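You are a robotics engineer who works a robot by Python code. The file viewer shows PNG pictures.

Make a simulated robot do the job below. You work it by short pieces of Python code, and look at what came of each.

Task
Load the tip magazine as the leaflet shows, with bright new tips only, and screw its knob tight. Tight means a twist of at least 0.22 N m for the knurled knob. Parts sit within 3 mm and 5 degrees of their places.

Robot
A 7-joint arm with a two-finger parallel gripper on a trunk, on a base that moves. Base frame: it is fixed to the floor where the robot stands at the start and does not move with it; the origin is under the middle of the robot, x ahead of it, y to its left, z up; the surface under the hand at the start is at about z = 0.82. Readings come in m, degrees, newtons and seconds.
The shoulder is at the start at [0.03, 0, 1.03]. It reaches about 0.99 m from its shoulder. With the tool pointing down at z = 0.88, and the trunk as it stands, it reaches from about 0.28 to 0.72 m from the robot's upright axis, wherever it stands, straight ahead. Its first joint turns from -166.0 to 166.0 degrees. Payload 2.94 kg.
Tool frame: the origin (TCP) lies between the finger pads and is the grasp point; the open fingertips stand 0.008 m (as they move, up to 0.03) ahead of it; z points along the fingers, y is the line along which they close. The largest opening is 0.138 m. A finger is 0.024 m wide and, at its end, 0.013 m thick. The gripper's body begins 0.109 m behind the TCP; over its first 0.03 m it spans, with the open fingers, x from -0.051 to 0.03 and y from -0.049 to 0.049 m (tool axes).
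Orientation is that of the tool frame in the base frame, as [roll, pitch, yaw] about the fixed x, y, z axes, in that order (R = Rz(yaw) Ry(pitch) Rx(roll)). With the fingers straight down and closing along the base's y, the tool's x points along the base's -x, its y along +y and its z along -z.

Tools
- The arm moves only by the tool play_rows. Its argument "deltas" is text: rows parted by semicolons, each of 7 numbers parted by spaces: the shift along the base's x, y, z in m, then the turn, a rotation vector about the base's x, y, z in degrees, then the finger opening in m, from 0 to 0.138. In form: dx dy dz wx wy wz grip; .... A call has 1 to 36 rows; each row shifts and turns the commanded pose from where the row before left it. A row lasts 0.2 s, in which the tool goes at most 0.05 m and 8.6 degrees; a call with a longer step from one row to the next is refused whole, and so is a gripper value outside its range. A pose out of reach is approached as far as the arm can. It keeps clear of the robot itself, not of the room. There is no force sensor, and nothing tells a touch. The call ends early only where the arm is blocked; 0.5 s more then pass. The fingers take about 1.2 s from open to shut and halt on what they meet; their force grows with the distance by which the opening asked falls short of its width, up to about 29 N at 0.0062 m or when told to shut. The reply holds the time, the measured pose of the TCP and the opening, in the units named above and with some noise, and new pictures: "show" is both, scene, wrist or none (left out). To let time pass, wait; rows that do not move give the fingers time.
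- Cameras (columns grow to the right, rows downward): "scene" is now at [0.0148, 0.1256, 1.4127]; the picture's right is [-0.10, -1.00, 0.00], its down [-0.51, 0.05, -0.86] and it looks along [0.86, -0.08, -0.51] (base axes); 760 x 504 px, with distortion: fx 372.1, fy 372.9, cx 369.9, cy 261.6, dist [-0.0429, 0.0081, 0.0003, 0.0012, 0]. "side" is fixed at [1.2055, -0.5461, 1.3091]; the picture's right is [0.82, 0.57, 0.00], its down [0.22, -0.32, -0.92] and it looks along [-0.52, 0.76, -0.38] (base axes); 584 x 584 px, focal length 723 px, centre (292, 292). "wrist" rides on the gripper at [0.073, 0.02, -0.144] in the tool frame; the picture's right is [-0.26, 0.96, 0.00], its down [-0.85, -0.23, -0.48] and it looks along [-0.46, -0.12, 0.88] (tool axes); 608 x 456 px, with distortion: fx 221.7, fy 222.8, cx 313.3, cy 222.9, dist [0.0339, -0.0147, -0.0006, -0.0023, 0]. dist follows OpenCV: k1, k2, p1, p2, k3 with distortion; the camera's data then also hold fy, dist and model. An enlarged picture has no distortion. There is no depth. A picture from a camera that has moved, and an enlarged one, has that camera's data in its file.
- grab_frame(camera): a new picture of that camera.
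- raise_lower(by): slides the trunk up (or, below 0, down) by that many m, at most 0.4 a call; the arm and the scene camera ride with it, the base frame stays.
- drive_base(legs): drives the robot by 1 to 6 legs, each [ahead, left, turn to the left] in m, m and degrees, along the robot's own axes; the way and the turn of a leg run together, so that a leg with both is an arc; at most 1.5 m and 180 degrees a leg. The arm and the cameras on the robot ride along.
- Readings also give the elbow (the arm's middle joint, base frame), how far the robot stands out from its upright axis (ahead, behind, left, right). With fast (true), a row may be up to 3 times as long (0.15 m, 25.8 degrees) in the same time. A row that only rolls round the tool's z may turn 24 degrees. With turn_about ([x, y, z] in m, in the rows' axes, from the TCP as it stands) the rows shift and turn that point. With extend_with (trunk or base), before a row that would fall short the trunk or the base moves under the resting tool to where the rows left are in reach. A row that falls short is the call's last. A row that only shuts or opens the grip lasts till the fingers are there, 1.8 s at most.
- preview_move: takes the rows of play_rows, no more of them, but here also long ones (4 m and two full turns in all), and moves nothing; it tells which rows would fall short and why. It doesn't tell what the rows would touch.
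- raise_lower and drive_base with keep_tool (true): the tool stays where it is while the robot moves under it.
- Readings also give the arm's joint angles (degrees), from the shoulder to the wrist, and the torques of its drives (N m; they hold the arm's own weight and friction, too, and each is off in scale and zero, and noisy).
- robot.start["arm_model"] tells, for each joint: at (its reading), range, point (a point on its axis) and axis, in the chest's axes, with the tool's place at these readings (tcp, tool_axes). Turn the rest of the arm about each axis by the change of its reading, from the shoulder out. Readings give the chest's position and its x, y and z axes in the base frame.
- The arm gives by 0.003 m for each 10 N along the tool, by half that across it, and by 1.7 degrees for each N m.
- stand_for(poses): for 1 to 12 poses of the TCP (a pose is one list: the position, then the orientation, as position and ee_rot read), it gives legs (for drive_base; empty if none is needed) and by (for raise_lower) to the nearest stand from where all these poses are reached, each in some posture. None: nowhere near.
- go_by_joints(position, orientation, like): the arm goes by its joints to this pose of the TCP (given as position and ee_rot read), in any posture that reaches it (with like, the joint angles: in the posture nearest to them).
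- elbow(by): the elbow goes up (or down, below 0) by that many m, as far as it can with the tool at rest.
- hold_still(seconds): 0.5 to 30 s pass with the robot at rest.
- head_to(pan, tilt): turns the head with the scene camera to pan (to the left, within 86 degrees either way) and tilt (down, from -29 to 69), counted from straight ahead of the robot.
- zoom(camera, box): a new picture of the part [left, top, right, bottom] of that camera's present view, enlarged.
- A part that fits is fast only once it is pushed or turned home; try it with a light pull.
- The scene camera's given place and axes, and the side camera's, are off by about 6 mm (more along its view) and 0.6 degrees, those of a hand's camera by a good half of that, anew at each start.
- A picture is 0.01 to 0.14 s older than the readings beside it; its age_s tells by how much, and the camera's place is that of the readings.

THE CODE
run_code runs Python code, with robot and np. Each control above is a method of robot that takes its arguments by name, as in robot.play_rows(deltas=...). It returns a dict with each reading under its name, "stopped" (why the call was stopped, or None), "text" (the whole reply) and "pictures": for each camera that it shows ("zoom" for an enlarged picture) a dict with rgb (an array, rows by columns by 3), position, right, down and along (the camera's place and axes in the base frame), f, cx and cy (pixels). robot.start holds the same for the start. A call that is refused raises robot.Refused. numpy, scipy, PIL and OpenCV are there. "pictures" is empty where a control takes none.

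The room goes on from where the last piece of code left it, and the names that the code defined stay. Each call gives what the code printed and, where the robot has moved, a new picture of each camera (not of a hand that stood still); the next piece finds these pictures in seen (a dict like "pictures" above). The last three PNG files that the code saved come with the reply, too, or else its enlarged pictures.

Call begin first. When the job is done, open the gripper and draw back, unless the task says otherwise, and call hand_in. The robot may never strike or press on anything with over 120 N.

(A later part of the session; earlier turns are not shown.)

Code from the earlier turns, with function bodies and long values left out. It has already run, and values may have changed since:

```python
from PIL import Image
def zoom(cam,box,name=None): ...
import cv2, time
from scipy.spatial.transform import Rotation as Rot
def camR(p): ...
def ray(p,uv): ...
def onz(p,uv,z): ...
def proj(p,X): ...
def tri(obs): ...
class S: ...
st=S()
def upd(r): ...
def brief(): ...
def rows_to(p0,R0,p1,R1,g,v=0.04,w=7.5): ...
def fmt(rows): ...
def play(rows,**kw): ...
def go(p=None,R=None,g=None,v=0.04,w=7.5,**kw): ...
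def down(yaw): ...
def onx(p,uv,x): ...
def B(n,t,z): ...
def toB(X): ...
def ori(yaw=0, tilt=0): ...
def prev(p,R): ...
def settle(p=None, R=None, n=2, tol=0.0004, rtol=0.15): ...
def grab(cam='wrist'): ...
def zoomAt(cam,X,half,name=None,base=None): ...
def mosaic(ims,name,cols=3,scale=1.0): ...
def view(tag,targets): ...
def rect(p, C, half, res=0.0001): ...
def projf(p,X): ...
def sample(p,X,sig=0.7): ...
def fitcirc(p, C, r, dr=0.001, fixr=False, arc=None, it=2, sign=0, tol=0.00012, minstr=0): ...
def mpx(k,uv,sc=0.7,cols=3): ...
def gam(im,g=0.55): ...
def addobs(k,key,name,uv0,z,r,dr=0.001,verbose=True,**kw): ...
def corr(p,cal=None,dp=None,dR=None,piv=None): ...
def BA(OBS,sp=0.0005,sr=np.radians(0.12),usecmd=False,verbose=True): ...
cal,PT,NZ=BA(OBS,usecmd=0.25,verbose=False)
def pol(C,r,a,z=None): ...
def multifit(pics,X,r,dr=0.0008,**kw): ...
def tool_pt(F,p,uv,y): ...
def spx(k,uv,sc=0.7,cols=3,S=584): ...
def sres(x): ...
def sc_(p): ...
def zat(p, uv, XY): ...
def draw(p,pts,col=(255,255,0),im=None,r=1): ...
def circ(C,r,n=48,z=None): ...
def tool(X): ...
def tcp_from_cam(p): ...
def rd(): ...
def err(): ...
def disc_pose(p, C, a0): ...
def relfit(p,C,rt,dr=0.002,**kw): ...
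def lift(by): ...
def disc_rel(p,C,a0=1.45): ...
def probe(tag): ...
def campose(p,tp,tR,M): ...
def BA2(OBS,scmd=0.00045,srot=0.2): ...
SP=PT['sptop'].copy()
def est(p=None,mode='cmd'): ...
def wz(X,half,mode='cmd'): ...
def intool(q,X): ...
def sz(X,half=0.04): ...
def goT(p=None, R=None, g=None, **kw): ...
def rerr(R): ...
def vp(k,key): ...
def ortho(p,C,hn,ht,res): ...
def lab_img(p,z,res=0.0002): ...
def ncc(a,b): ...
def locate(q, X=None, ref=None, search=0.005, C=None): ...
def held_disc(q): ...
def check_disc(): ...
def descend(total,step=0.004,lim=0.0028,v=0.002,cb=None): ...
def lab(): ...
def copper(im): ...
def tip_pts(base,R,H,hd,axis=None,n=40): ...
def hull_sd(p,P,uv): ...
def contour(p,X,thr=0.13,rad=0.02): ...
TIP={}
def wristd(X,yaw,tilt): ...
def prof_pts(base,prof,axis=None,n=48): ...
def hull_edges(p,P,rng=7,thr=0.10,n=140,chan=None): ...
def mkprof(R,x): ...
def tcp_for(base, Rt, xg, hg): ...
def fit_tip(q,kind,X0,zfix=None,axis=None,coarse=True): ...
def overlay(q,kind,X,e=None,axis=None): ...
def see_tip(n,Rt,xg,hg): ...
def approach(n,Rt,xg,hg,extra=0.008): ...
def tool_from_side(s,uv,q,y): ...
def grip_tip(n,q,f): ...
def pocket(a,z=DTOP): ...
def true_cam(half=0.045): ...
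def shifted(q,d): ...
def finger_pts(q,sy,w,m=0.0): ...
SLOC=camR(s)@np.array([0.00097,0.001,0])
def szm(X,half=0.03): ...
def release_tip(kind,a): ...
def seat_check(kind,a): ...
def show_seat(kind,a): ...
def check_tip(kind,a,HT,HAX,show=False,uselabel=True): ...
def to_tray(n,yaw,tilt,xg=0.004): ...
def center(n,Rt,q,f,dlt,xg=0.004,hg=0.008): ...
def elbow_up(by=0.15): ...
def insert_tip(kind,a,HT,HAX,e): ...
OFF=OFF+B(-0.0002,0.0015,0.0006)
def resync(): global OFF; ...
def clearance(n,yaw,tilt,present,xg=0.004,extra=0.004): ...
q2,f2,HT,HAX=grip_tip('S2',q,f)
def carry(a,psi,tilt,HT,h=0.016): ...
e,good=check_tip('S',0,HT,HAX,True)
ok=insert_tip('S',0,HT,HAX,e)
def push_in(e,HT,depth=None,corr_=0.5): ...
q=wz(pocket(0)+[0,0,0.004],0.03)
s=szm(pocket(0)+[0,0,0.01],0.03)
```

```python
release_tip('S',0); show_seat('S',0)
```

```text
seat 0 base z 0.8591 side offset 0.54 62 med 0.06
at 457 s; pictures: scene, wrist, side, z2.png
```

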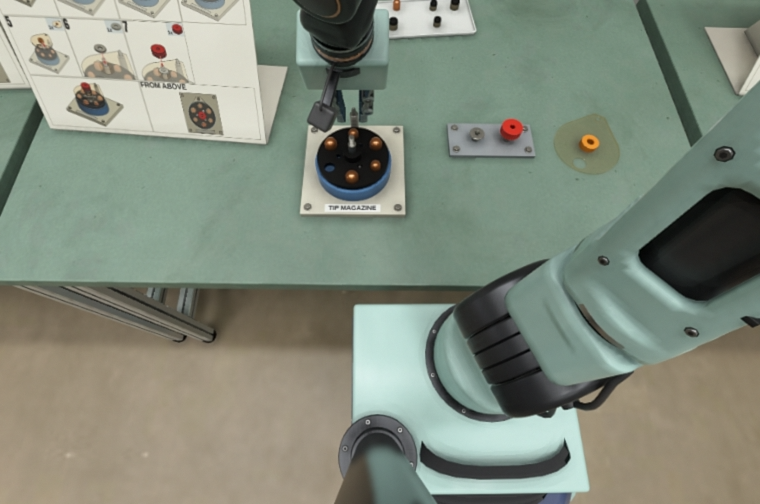

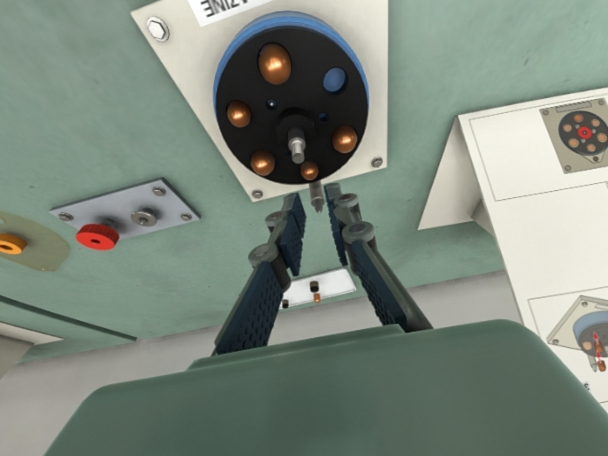

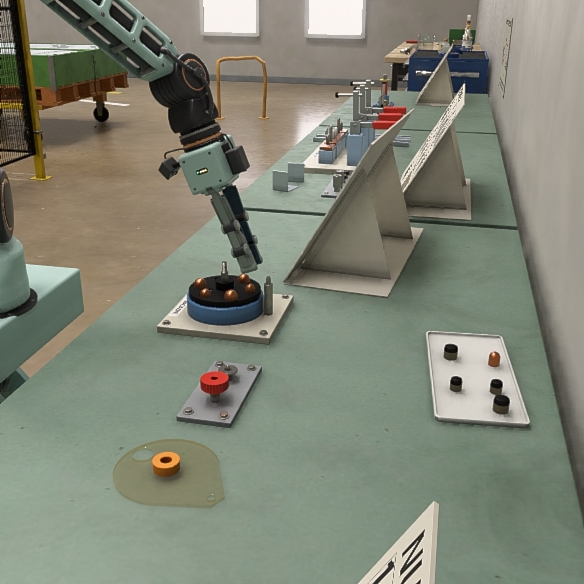

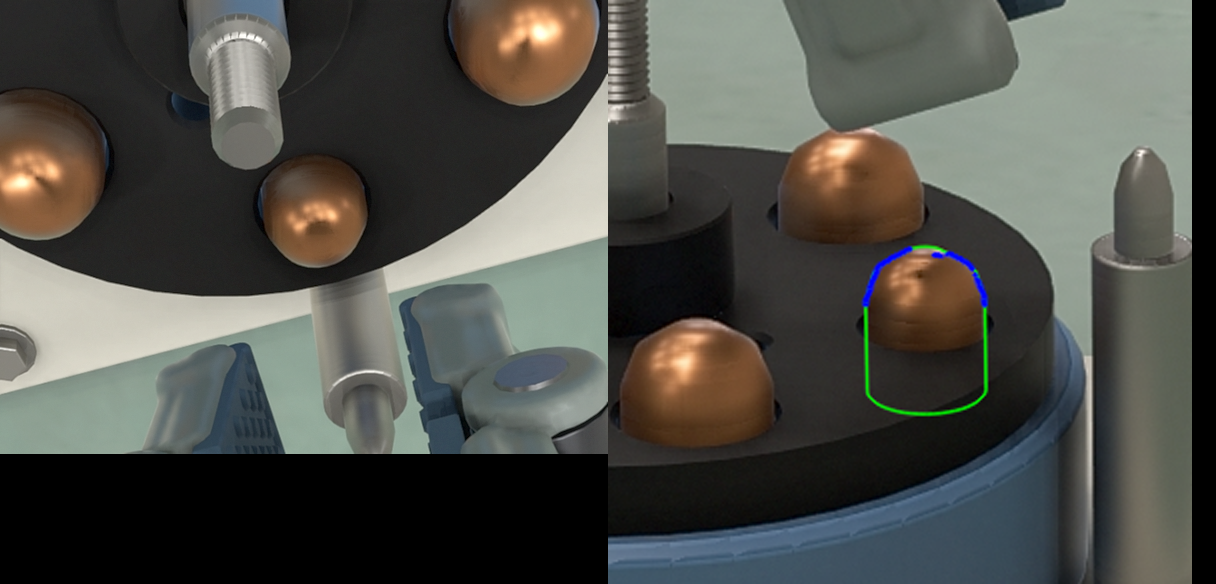

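```python
present=['S3','W1','W2','W3','W4']
print(' '.join('%d:%.0f%s(%.3f)'%(y,clearance('S3',y,15,present)[0]*1e3,clearance('S3',y,15,present)[1],wristd(TIP['S3'],y,15)) for y in range(-15,31,15)))
Rt=to_tray('S3',5,15); elbow_up(); resync()
q,f,dlt=approach('S3',Rt,0.004,0.0074)
q,f,dlt=center('S3',Rt,q,f,dlt,hg=0.0074)
mosaic([overlay(q,'S',f['X'],f['e']),sz(TIP['S3']+[0,0,0.015],0.03)],'z3.png',cols=2)
q2,f2,HT,HAX=grip_tip('S3',q,f)
assert 0.014<st.w<0.017
Rp=carry(120,-60,15,HT); brief(); print(st.r['elbow'])
e,good=check_tip('S',120,HT,HAX,True)
```

```text
-15:42W1(0.678) 0:42W1(0.672) 15:38W1(0.672) 30:32W1(0.678)
elbow [0.6008, 0.0892, 1.1637] [ 12.   65.4  55.6  46.  -54.1  71.3  21. ]
elbow [0.5761, 0.1303, 1.1959] None [-1.3  2.8  1.6]
OFF [-1.   2.7  2. ]
S3 [ 0.9966 -0.0189  0.8225] med 0.06 n 140 free z 0.8219 need [-0.79  0.83  0.12] true-cmd [ 0.9 -0.9 -0.1] rot [0.09 0.04 0.03]
S3 [ 0.9964 -0.0197  0.8225] med 0.09 n 140 free z 0.8214 need [-1.1   0.78  0.12] true-cmd [ 1.8 -2.5 -0.2] rot [0.09 0.04 0.03]
S3 [ 0.9957 -0.0183  0.8225] med 0.07 n 140 free z 0.8221 need [ 0.46 -0.33 -0.81] true-cmd [ 0.6 -0.7  0.6] rot [0.09 0.04 0.03]
S3 [ 0.9952 -0.0183  0.8225] med 0.09 n 135 free z 0.8218 need [-0.98  0.33  0.63] true-cmd [ 1.3 -1.2 -0.5] rot [0.09 0.04 0.03]
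w 0.016 0.016 before [ 6.6666  0.4074 35.2965] after [ 6.595  -0.3824 35.3146] 0.0905168244395694 88
OFF [-0.   1.9  2.5]
t 485.7 pos [0.4705, 0.3062, 0.9207] rot [-180.0, 14.8, 142.6] w 0.016 q [-24.4, 8.9, 23.3, 121.8, -21.2, 56.6, 120.8] stopped None
[0.3289, 0.071, 1.3811]
label 0.98 pocket shift [-0.79 -1.51  0.  ] 1.08 wrist-only [ 0.9   1.31 14.24] along ray -1.35 (87) TIP-POCKET [ 0.63  2.05 15.35] slip [0.1 0.1] lean [ 0.17 -0.14] med 0.12
at 486 s; pictures: scene, wrist, side, z3.png, z1.png
```

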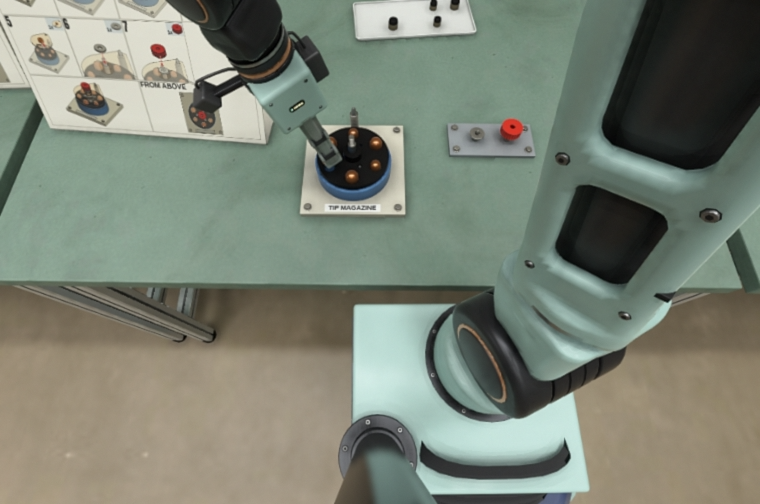

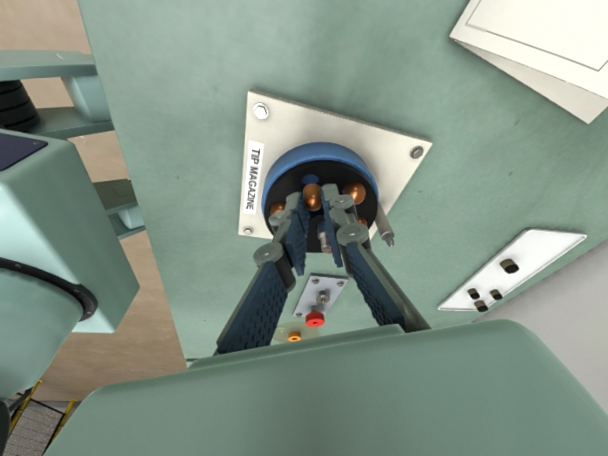

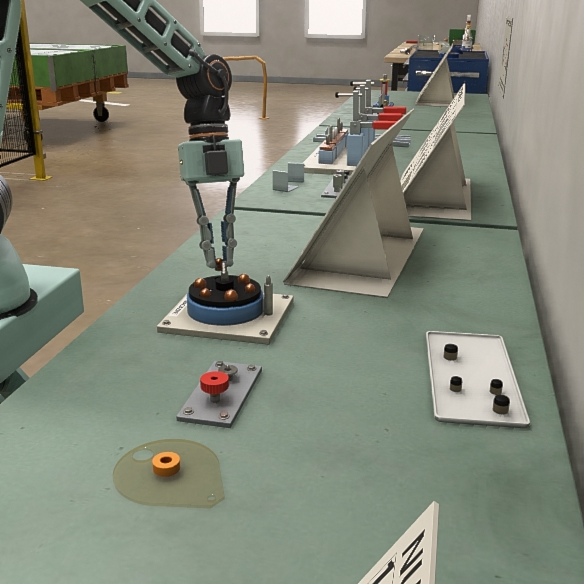

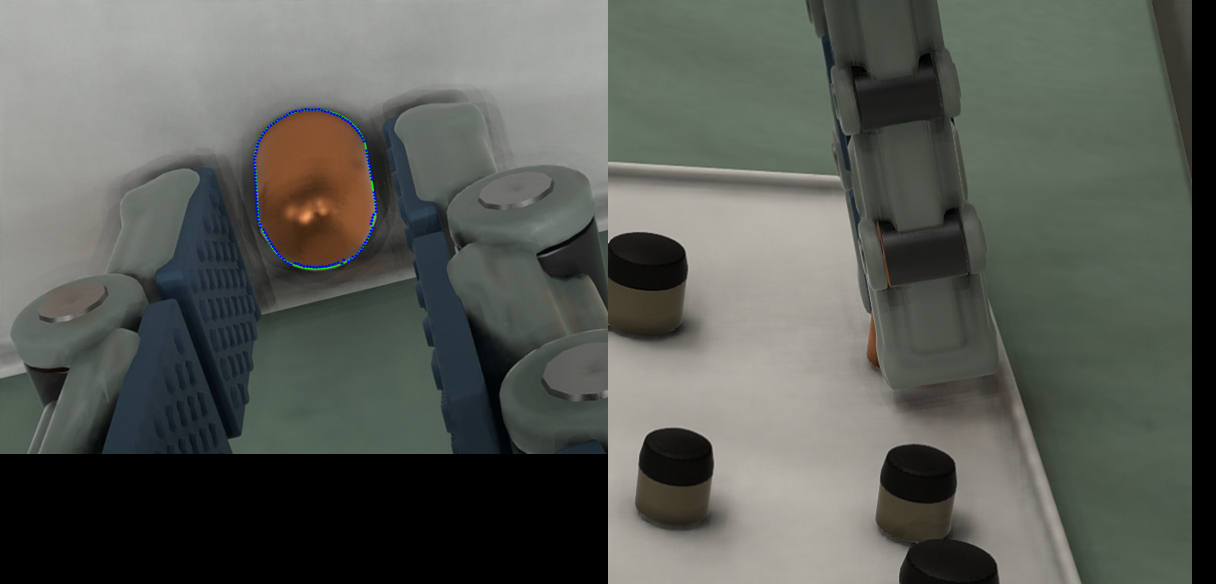

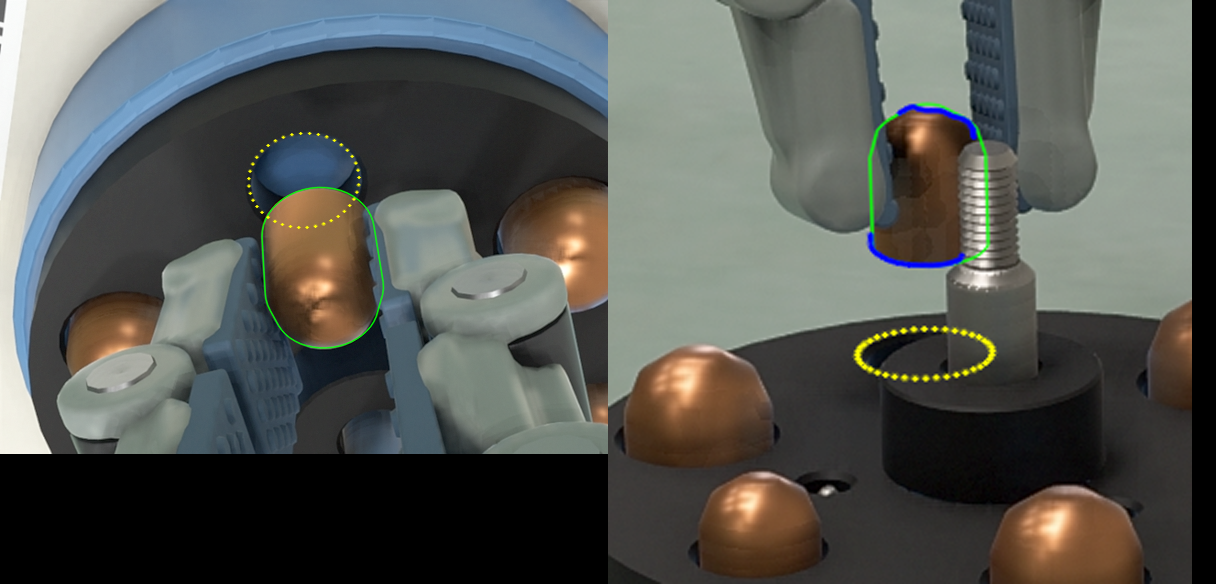

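```python
go(st.cp-np.r_[0.75*e[:2],0.003],v=0.002); e,good=check_tip('S',120,HT,HAX,True)
for i in range(3):
    go(st.cp-np.r_[0.5*e[:2],0.0025],v=0.002); e,good=check_tip('S',120,HT,HAX,True)
    if np.linalg.norm(e[:2])<0.0006 and e[2]<0.0095: break
if np.linalg.norm(e[:2])<0.001 and good:
    h=push_in(e,HT)
    if h<-0.003: release_tip('S',120); show_seat('S',120)
```

```text
label 0.98 pocket shift [-0.69 -1.49  0.  ] 1.00 wrist-only [ 0.85 -0.22 11.65] along ray -1.20 (72) TIP-POCKET [ 0.61  0.43 12.63] slip [-0.   0.1] lean [ 0.21 -0.16] med 0.07
label 0.98 pocket shift [-0.7  -1.43  0.  ] 1.09 wrist-only [ 0.03 -0.21  8.76] along ray -1.39 (75) TIP-POCKET [-0.24  0.54  9.9 ] slip [-0.   0.1] lean [ 0.23 -0.14] med 0.05
label 0.98 pocket shift [-0.67 -1.5   0.  ] 1.02 wrist-only [-0.04 -1.49  6.4 ] along ray -1.23 (69) TIP-POCKET [-0.28 -0.82  7.4 ] slip [-0.  0.] lean [ 0.19 -0.18] med 0.07
label 0.98 pocket shift [-0.69 -1.51  0.  ] 0.92 wrist-only [-0.03 -1.25  3.77] along ray -1.13 (57) TIP-POCKET [-0.25 -0.63  4.7 ] slip [-0.  0.] lean [ 0.21 -0.17] med 0.07
corner 0.0058 depth 0.0042
 h 2.6 lag 0.1 [-0.2  0.7] [ -1.11 -11.59   0.87  -7.    -0.33   0.32]
 h 0.2 lag -0.1 [0.6 0.8] [ -1.32 -11.65   1.06  -6.82  -0.33   0.31]
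 h -1.8 lag 0.2 [0.7 0.6] [ -1.39 -11.84   1.17  -7.03  -0.3    0.29]
 h -3.5 lag 0.7 [0.1 0.4] [ -1.35 -11.19   1.25  -6.99  -0.24   0.3 ]
seat 120 base z 0.8585 side offset -0.31 51 med 0.25
at 500 s; pictures: scene, wrist, side, z1.png, z2.png
```

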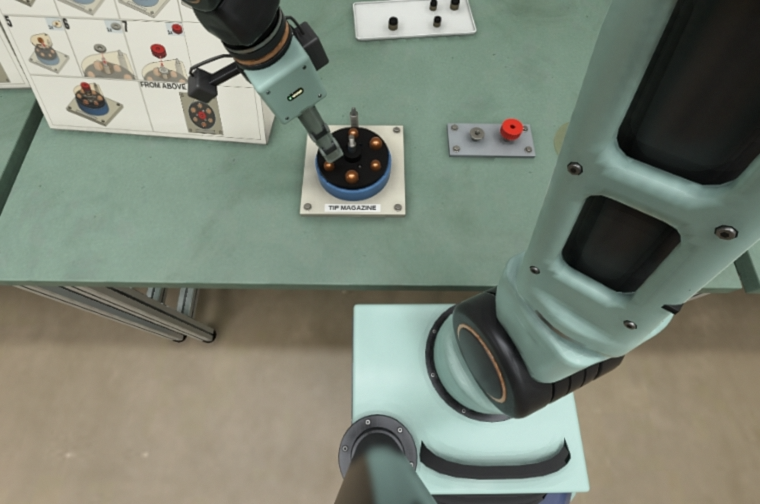

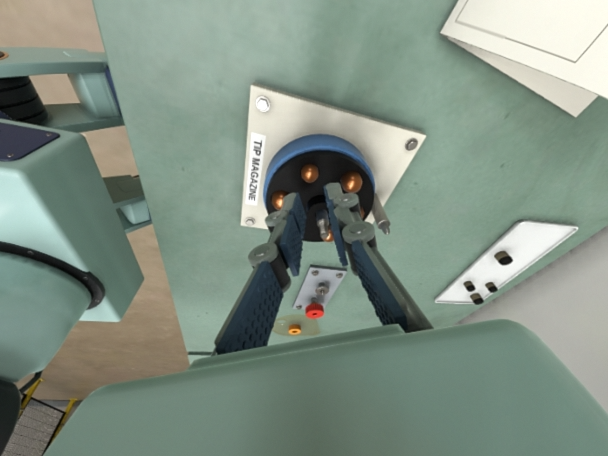

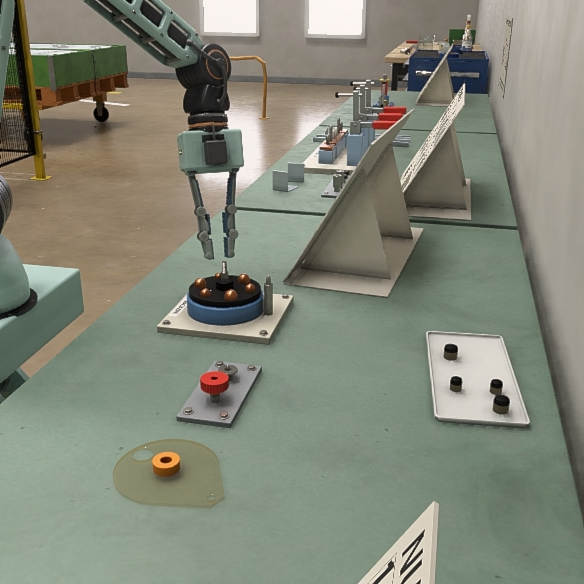

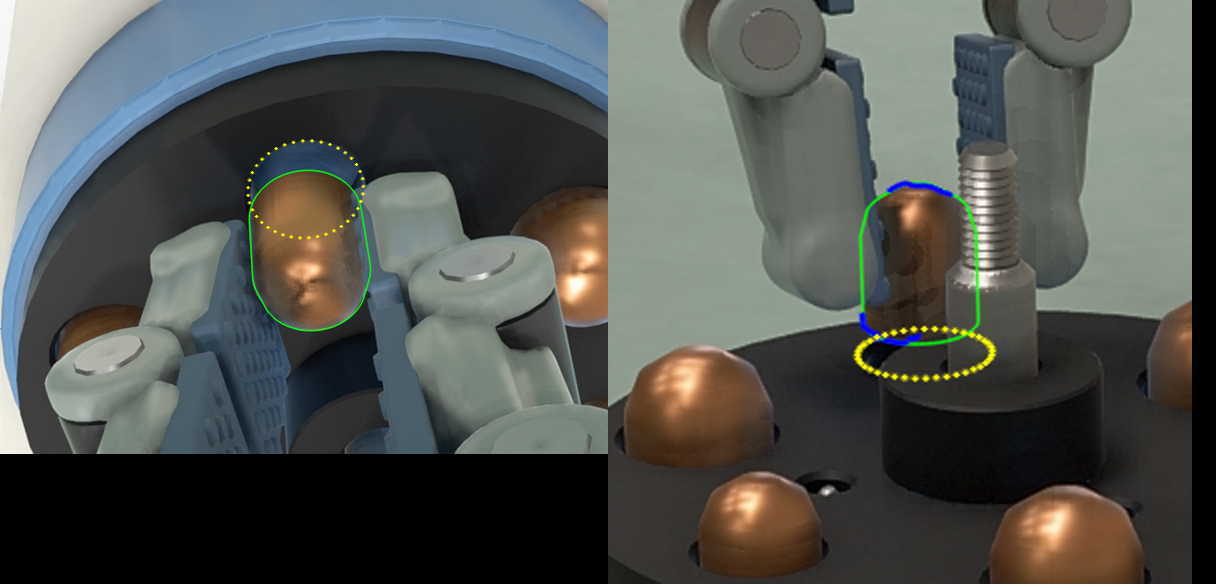

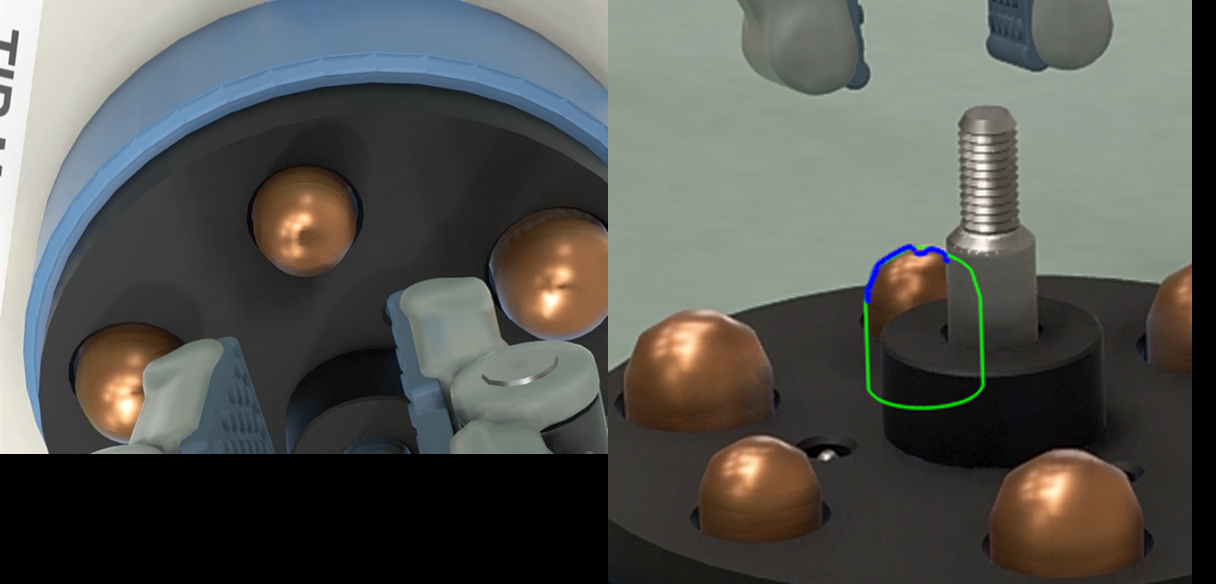

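```python
go(np.r_[st.cp[:2],0.965],v=0.015)
for psi in (-30,0,30):
    goT(np.r_[SP[:2],0.955],ori(psi,0),g=0.12,v=0.015); go(st.cp+[0,0,-0.002])
    d,c,ql=true_cam()
    q=shifted(wz(SP,0.025),d); f1=fitcirc(q,SP,0.003,0.001)
    q=shifted(wz(PT['post'],0.025),d); f2_=fitcirc(q,PT['post'],0.0069,0.001,tol=0.0002)
    print(psi,'%.2f'%c,'spindle',np.round(toB(f1['C']-SP)*1e3,2),'%.2f %.2f'%(f1['r']*1e3,f1['frac']),'post',np.round(toB(f2_['C']-SP)*1e3,2),'%.2f %.2f'%(f2_['r']*1e3,f2_['frac']))
    if psi==0:
        h=shifted(wz(SP-[0,0,0.046],0.08),d); Image.fromarray(gam(rect(h,np.r_[SP[:2],0.872],0.085,0.00025),0.75)).save('z1.png')
resync()
CVH=PT['cvhub'].copy(); CVH[2]=0.836
goT(B(0.60,-0.10,0.97),ori(0,0),g=0.06)
goT(np.r_[CVH[:2],0.92],ori(-28.7,0),v=0.03); elbow_up(); goT(np.r_[CVH[:2],0.89],v=0.006); resync(); brief()
q=wz(CVH,0.085,'meas'); Image.fromarray(q['rgb']).save('z2.png')
```

```text
-30 0.98 spindle [-0.13 -0.2   0.  ] 2.96 0.88 post [ 71.71  -0.6  -30.94] 6.90 0.94
0 0.98 spindle [-0.2  -0.02  0.  ] 2.96 1.01 post [ 71.68  -0.38 -30.94] 6.92 0.96
30 0.98 spindle [-0.15 -0.04  0.  ] 2.97 0.92 post [ 71.8   -0.38 -30.94] 6.93 0.84
OFF [0.1 2.3 1.8]
elbow [0.4099, -0.082, 1.3585] None [0.3 3.8 1.4]
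OFF [-0.3  2.9  2.2]
t 517.6 pos [0.717, -0.0806, 0.8904] rot [180.0, -0.1, 173.9] w 0.0603 q [60.2, 22.2, 32.6, 110.2, -14.9, 51.9, 8.6] stopped None
at 518 s; pictures: scene, wrist, side, z1.png, z2.png
```

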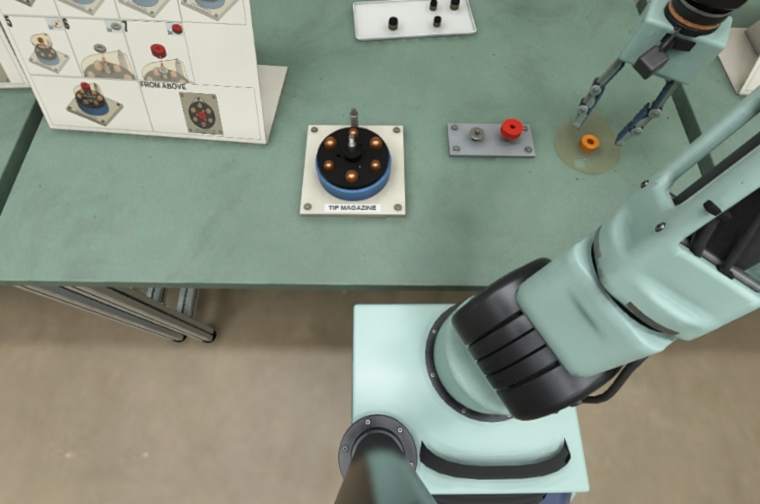

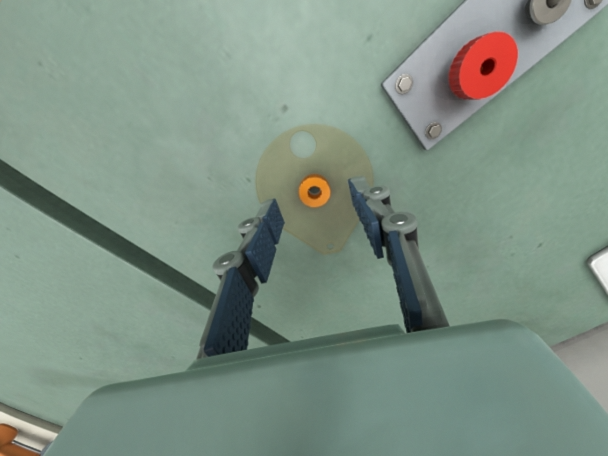

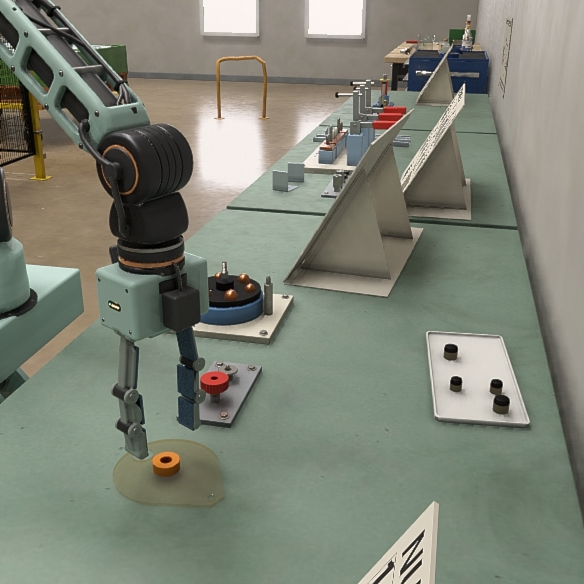

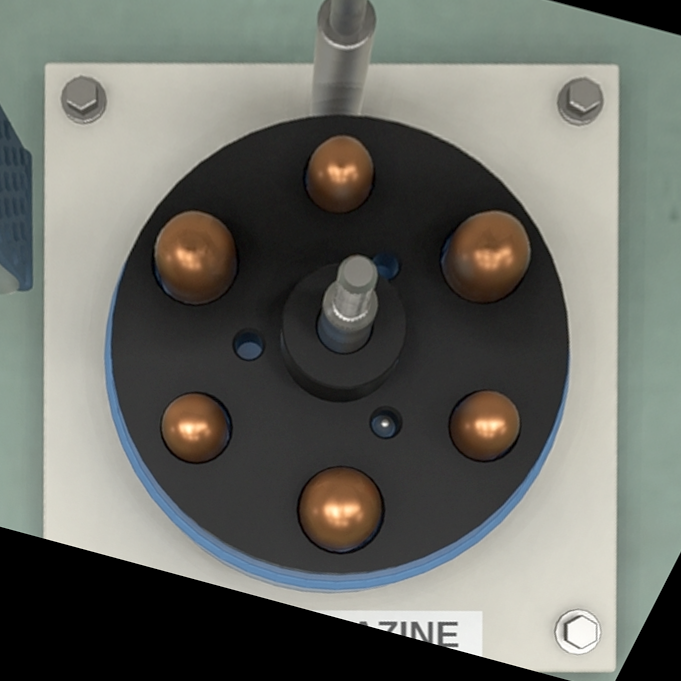

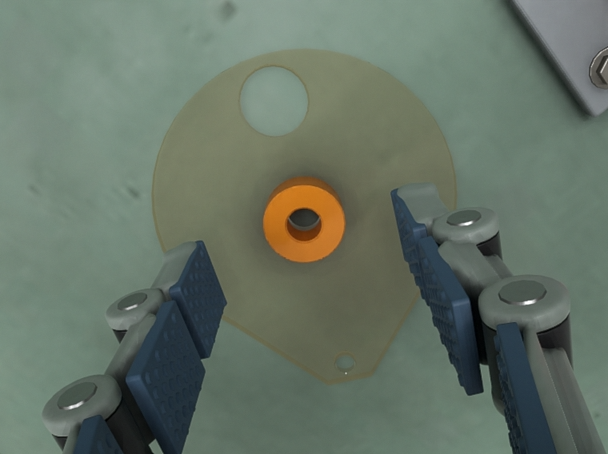

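```python
def see_circle(C,r,half=0.03,mode='meas',arcw=100,dr=0.002,d=None,**kw):
    q=wz(C,half,mode)
    if d is not None: q=shifted(q,d)
    az=np.degrees(np.arctan2(*(np.array(C)-q['position'])[[1,0]]))
    f=fitcirc(q,C,r,dr,arc=(az,arcw) if arcw else None,tol=0.00018,**kw); return q,f
def hub_rel():
    rd(); q,f=see_circle(CVH,0.015,arcw=None,dr=0.0015); print('hub',toB(f['C']),'r %.2f %.2f'%(f['r']*1e3,f['frac']),'in tool',intool(q,f['C'])*1e3); return q,f
q,f=hub_rel()
go(st.cp+np.r_[(f['C']-q['tp'])[:2],0.872-q['tp'][2]],g=0.042,v=0.005); q,f=hub_rel()
go(st.cp+np.r_[0.7*(f['C']-q['tp'])[:2],0.8548-(st.cp+OFF)[2]],v=0.004); q,f=hub_rel()
e=f['C']-q['tp']
if np.linalg.norm(e[:2])>0.0008: go(st.cp+np.r_[0.7*e[:2],0]); q,f=hub_rel()
s=sz(CVH,0.03); mosaic([q,s],'z1.png',cols=2)
print(q['tp'],st.tau)
```

```text
hub [ 0.6329 -0.351   0.836 ] r 14.96 1.14 in tool [-2.1978 -0.7781 54.4431]
hub [ 0.6328 -0.3506  0.836 ] r 14.94 1.16 in tool [ 1.1538  0.8369 35.6572]
hub [ 0.632  -0.3503  0.836 ] r 14.94 1.07 in tool [ 0.3985  0.0702 17.9453]
[ 0.7184 -0.0819  0.8539] [ -1.11 -14.8    2.66  -6.56  -0.02   0.11  -0.26]
at 522 s; pictures: scene, wrist, side, z1.png
```

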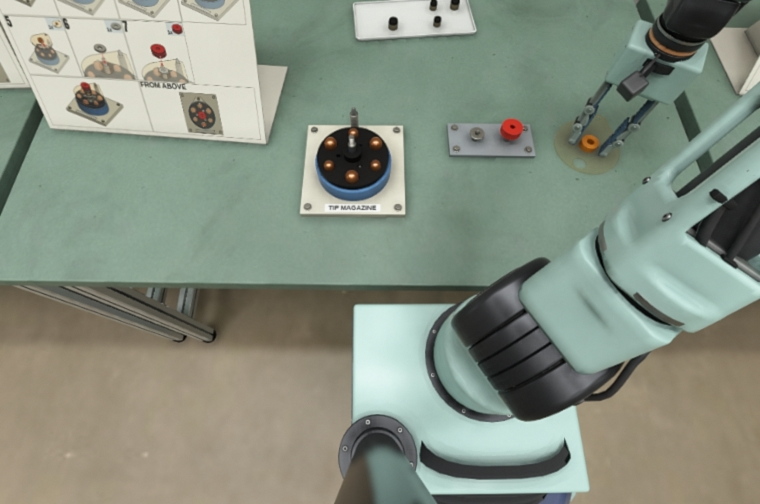

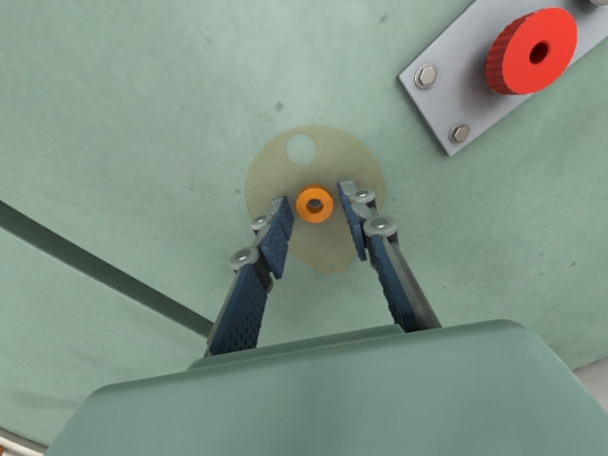

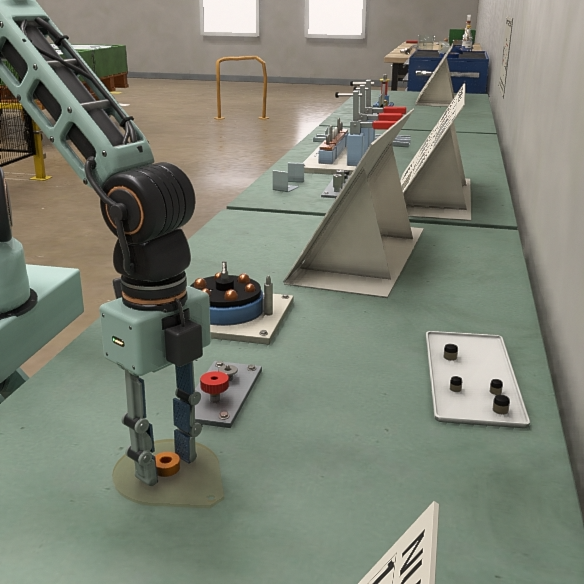

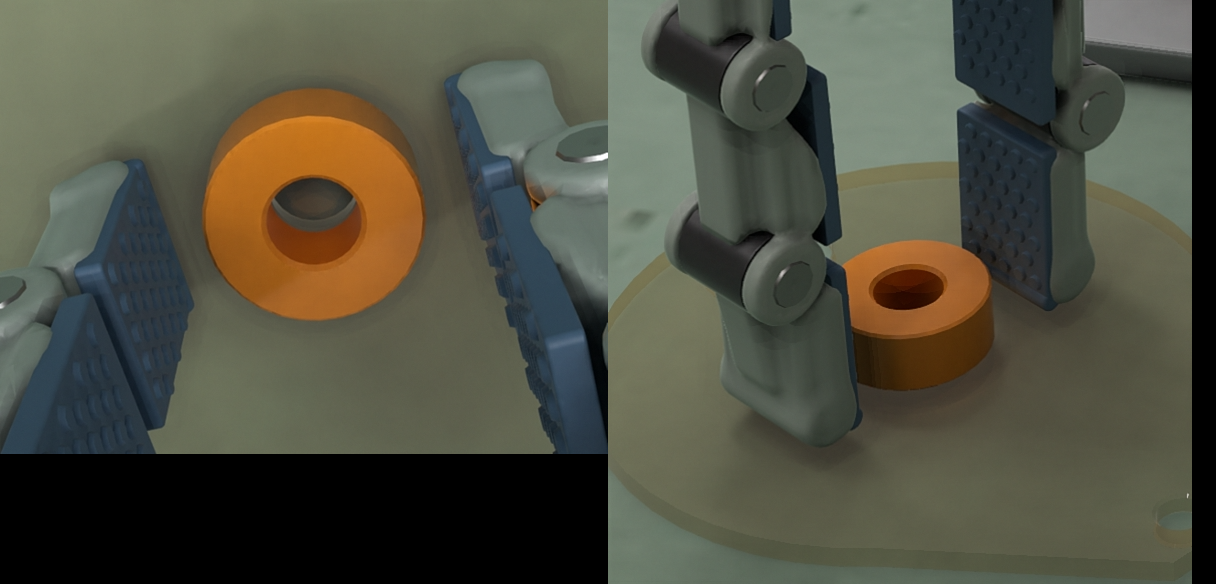

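```python
go(g=0.032); go(g=0.021); rd(); print(st.w)
go(st.cp+[0,0,0.01],v=0.004); go(st.cp+[0,0,0.03],v=0.012); rd(); print(st.w)
HZ=0.0186
def held_cover(d=None,mode='meas'):
    C=(st.p if d is None else st.cp+OFF-d)+st.R.apply([0.0002,-0.0004,HZ])
    q=wz(C-[0,0,0.012],0.085,mode); qh=wz(C,0.03,mode)
    if d is not None: q=shifted(q,d); qh=shifted(qh,d)
    C=qh['tp']+qh['tR'].apply([0.0002,-0.0004,HZ]); f=fitcirc(qh,C,0.015,0.001,tol=0.00018); C=f['C']
    yaw=(q['tR']*ori(0,0).inv()).as_rotvec(degrees=True)[2]; a0=yaw+28.7-28.92; out={}
    Cp=C-[0,0,0.012]
    for nm,r,a,rh in [('rim',0,0,0.058),('win',0.042,a0+180,0.012),('tab',0.072,a0,0.0044)]:
        g=fitcirc(q if nm!='tab' else shifted(wz(pol(Cp,r,a),0.03,mode),d if d is not None else np.zeros(3)),pol(Cp,r,a),rh,0.0015,tol=0.00018)
        if g: dd=toB(g['C']-Cp); out[nm]=g['C']; print(nm,np.round(dd*1e3,2),'r %.2f frac %.2f'%(g['r']*1e3,g['frac']),'ang %.2f'%np.degrees(np.arctan2(dd[1],dd[0])))
    print('hub in tool',intool(qh,C)*1e3,'r %.2f %.2f'%(f['r']*1e3,f['frac']))
    return C,out,q
C,out,q=held_cover()
go(np.r_[st.cp[:2],0.975],v=0.025)
goT(B(0.60,-0.10,0.98),ori(-10,0),v=0.03)
goT(np.r_[SP[:2],0.975],ori(0,0),v=0.03); goT(np.r_[SP[:2],0.968],v=0.003); resync(); brief()
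d,c,ql=true_cam(); print(toB(d),c)
C,out,q=held_cover(d,'cmd'); print('hub-spindle',toB(C-SP)*1e3)
mosaic([q,szm(SP+B(0.015,0,0),0.06)],'z1.png',cols=2)
```

```text
0.03
0.03
rim [-0.07 -0.04  0.  ] r 58.35 frac 0.81 ang -152.15
win [-37.23  20.76   0.  ] r 11.68 frac 0.92 ang 150.85
tab [ 63.41 -35.07   0.  ] r 4.43 frac 1.27 ang -28.94
hub in tool [-0.0649 -0.244  18.5998] r 15.02 1.01
OFF [-0.3  2.6  1.7]
t 536.1 pos [0.5056, 0.2773, 0.9677] rot [-179.9, 0.3, -157.5] w 0.03 q [-127.4, -11.9, -91.9, 119.9, -13.8, 60.4, 42.7] stopped None
[ 0.0003 -0.0001  0.0013] 0.980429757699477
rim [-0.12 -0.18  0.  ] r 58.37 frac 0.76 ang -122.88
win [-42.7    0.62   0.  ] r 11.68 frac 0.97 ang 179.17
tab [72.83 -0.74  0.  ] r 4.45 frac 1.17 ang -0.58
hub in tool [-0.0009 -0.2383 18.6007] r 15.02 1.10
hub-spindle [-0.3042 -0.3941 31.647 ]
at 537 s; pictures: scene, wrist, side, z1.png
```

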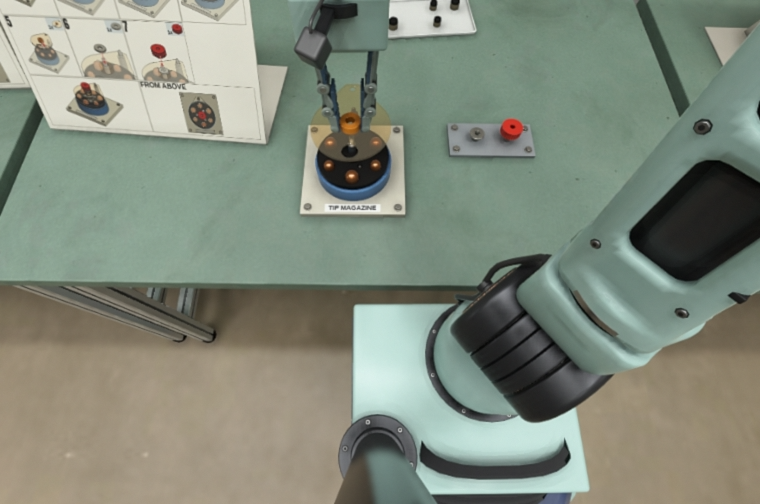

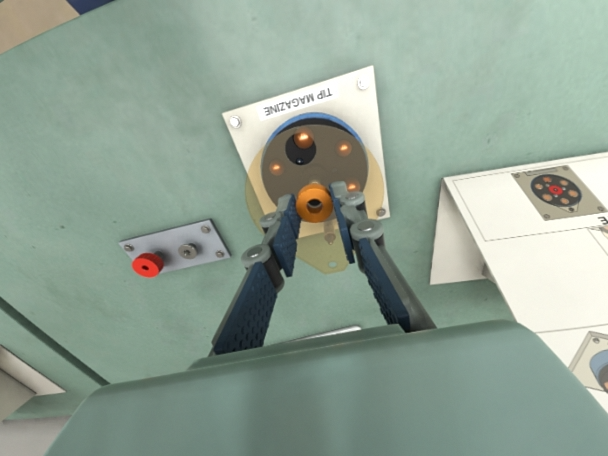

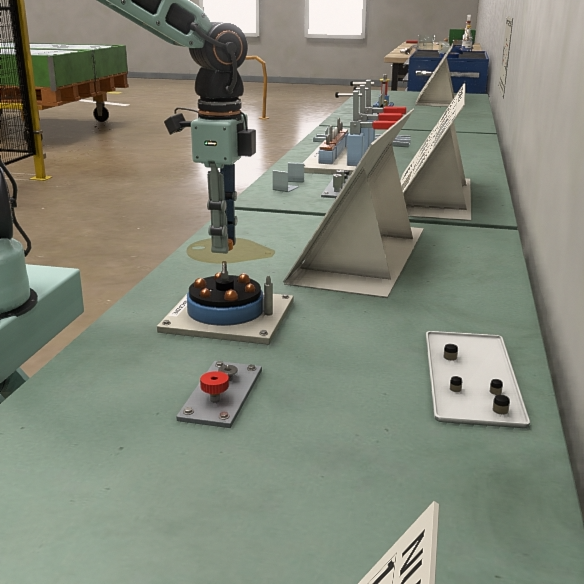

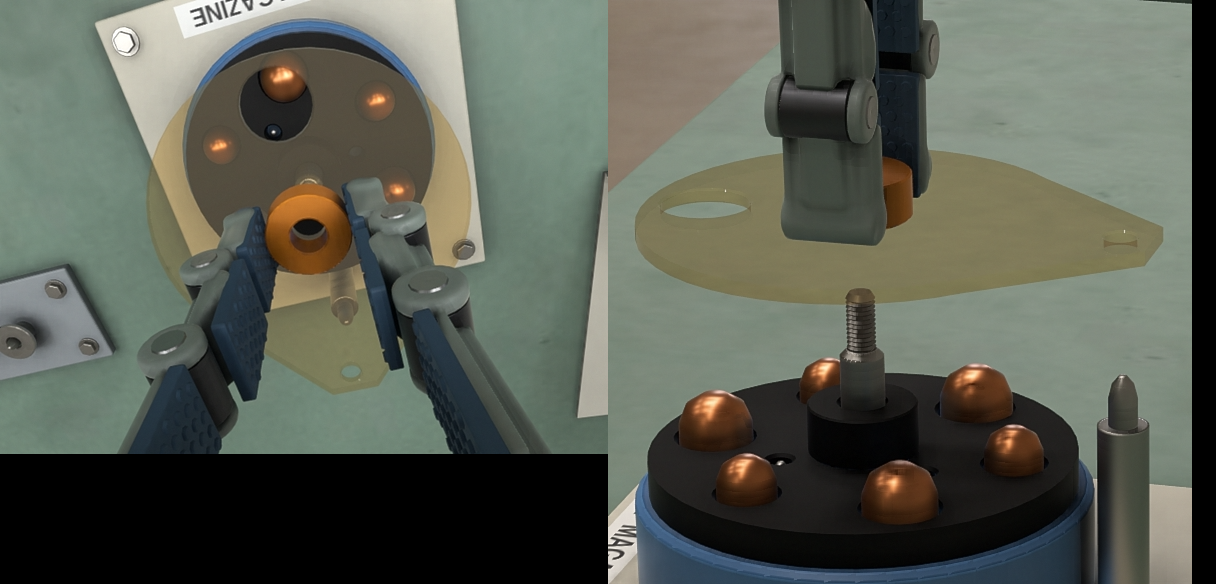

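```python
go(st.cp+B(0.0003,0.0004,-0.010),Rot.from_euler('z',0.3,degrees=True)*st.cR,v=0.003)
d,c,ql=true_cam(); C,out,q=held_cover(d,'cmd'); print('hub-spindle',toB(C-SP)*1e3)
s=szm(SP+B(0.0,0,0.005),0.03); s2=szm(PT['post']+B(0.0,0,0.02),0.03)
im=draw(s,circ(C,0.015,60)+circ(C-[0,0,0.012],0.015,60)+circ(SP,0.003,16)+circ(SP,0.006,24,0.8965),r=0.7)
im2=draw(s2,circ(out['tab'],0.0044,24)+circ(out['tab']-[0,0,0.004],0.0044,24)+circ(PT['post'],0.007,24),r=0.7)
mosaic([cv2.resize(i[146:438,146:438],(584,584),interpolation=cv2.INTER_CUBIC) for i in (im,im2)],'z1.png',cols=2)
```

```text
rim [-0.24 -0.11  0.  ] r 58.27 frac 0.83 ang -156.09
win [-42.68   0.27   0.  ] r 11.68 frac 0.95 ang 179.64
tab [72.65 -0.11  0.  ] r 4.41 frac 1.12 ang -0.09
hub in tool [ 0.0123 -0.2688 18.6002] r 15.01 1.09
hub-spindle [ 0.0697 -0.2896 22.3015]
at 538 s; pictures: scene, wrist, side, z1.png
```

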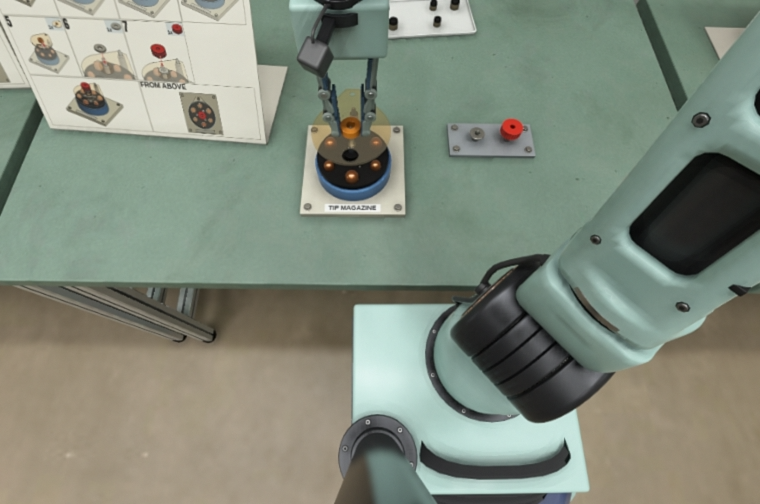

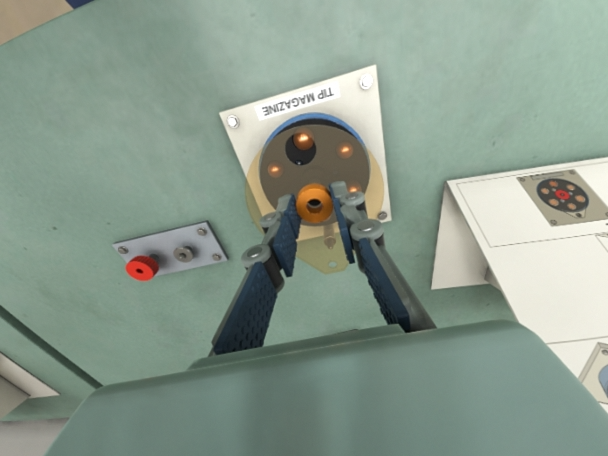

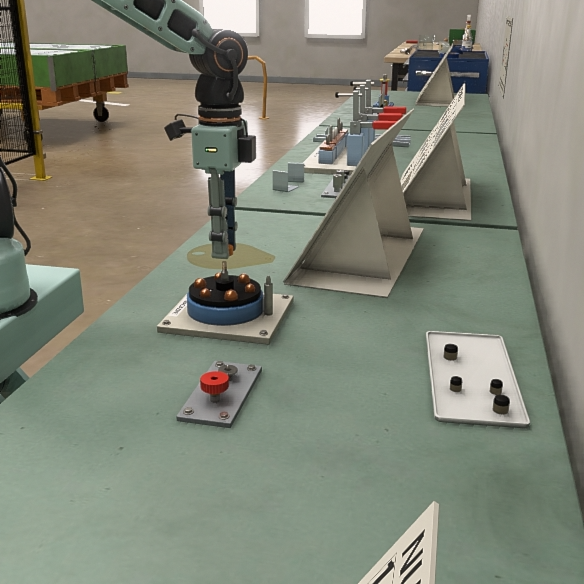

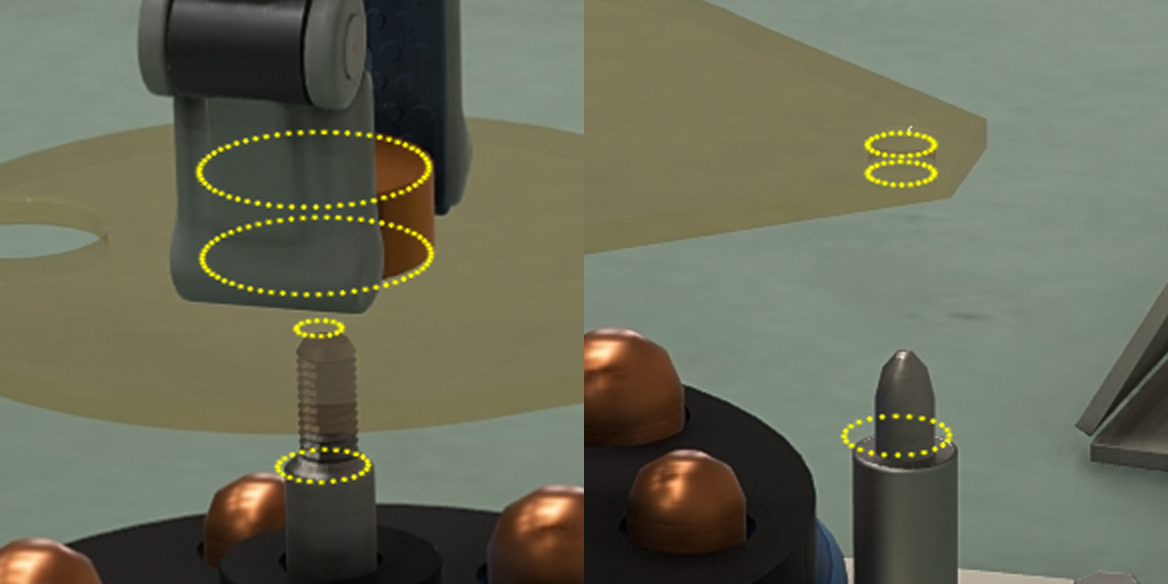

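```python
SL2=SLOC-camR(s)@np.array([0.00088,0.00155,0])
def szs(X,half=0.03):
    s=sz(X,half); s['position']=s['position']+SL2; return s
def lower_track(total,step,target_xy,hand,lim=0.003,gain=0.4,free=1e9):
    # hand: point in tool frame to keep over target_xy; returns its true height
    d,c,_=true_cam(); l0=-d[2]; done=0
    while done<total-1e-6:
        P=st.cp+OFF-d+st.R.apply(hand); e=(P-target_xy)[:2]
        s_=min(step,total-done); go(st.cp+np.r_[-gain*e*(done<free),-s_],v=0.002); done+=s_
        d,c,_=true_cam(); P=st.cp+OFF-d+st.R.apply(hand); lag=-d[2]-l0
        print('z %.4f lag %.1f'%(P[2],lag*1e3),'off',np.round(toB(P-target_xy)[:2]*1e3,2),'%.2f'%c,st.tau)
        if lag>lim: print('LAG'); break
    return P
SPX=SP+B(-0.00015,-0.00005,0)
HC=np.array([0.0005,-0.0001,0.01725])
P=lower_track(0.028,0.004,SPX,HC)
s=szs(SP+B(0.025,0,-0.015),0.05); q=wz(pol(SP,0.05,0,0.89),0.05)
mosaic([q,s],'z1.png',cols=2)
```

```text
z 0.9357 lag 0.1 off [-0.3  -0.39] 0.98 [-1.35  4.07  2.67 -7.65 -0.04  0.01 -0.31]
z 0.9314 lag -0.2 off [0.08 0.08] 0.98 [-1.42  4.48  2.59 -7.86 -0.01  0.03 -0.3 ]
z 0.9277 lag 0.1 off [-0.11  0.67] 0.98 [-1.33  4.55  2.57 -7.66 -0.05  0.04 -0.3 ]
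z 0.9240 lag 0.4 off [-0.78  0.31] 0.98 [-1.1   4.38  2.75 -7.3  -0.02  0.05 -0.26]
z 0.9204 lag 0.8 off [-0.16  0.23] 0.98 [-1.01  5.16  2.49 -7.47  0.    0.04 -0.34]
z 0.9162 lag 0.6 off [-0.07  0.14] 0.98 [-1.22  5.2   2.97 -7.43 -0.02  0.07 -0.34]
z 0.9129 lag 1.3 off [-0.23  0.26] 0.98 [-1.31  5.21  2.8  -7.62 -0.03  0.07 -0.3 ]
at 548 s; pictures: scene, wrist, side, z1.png
```

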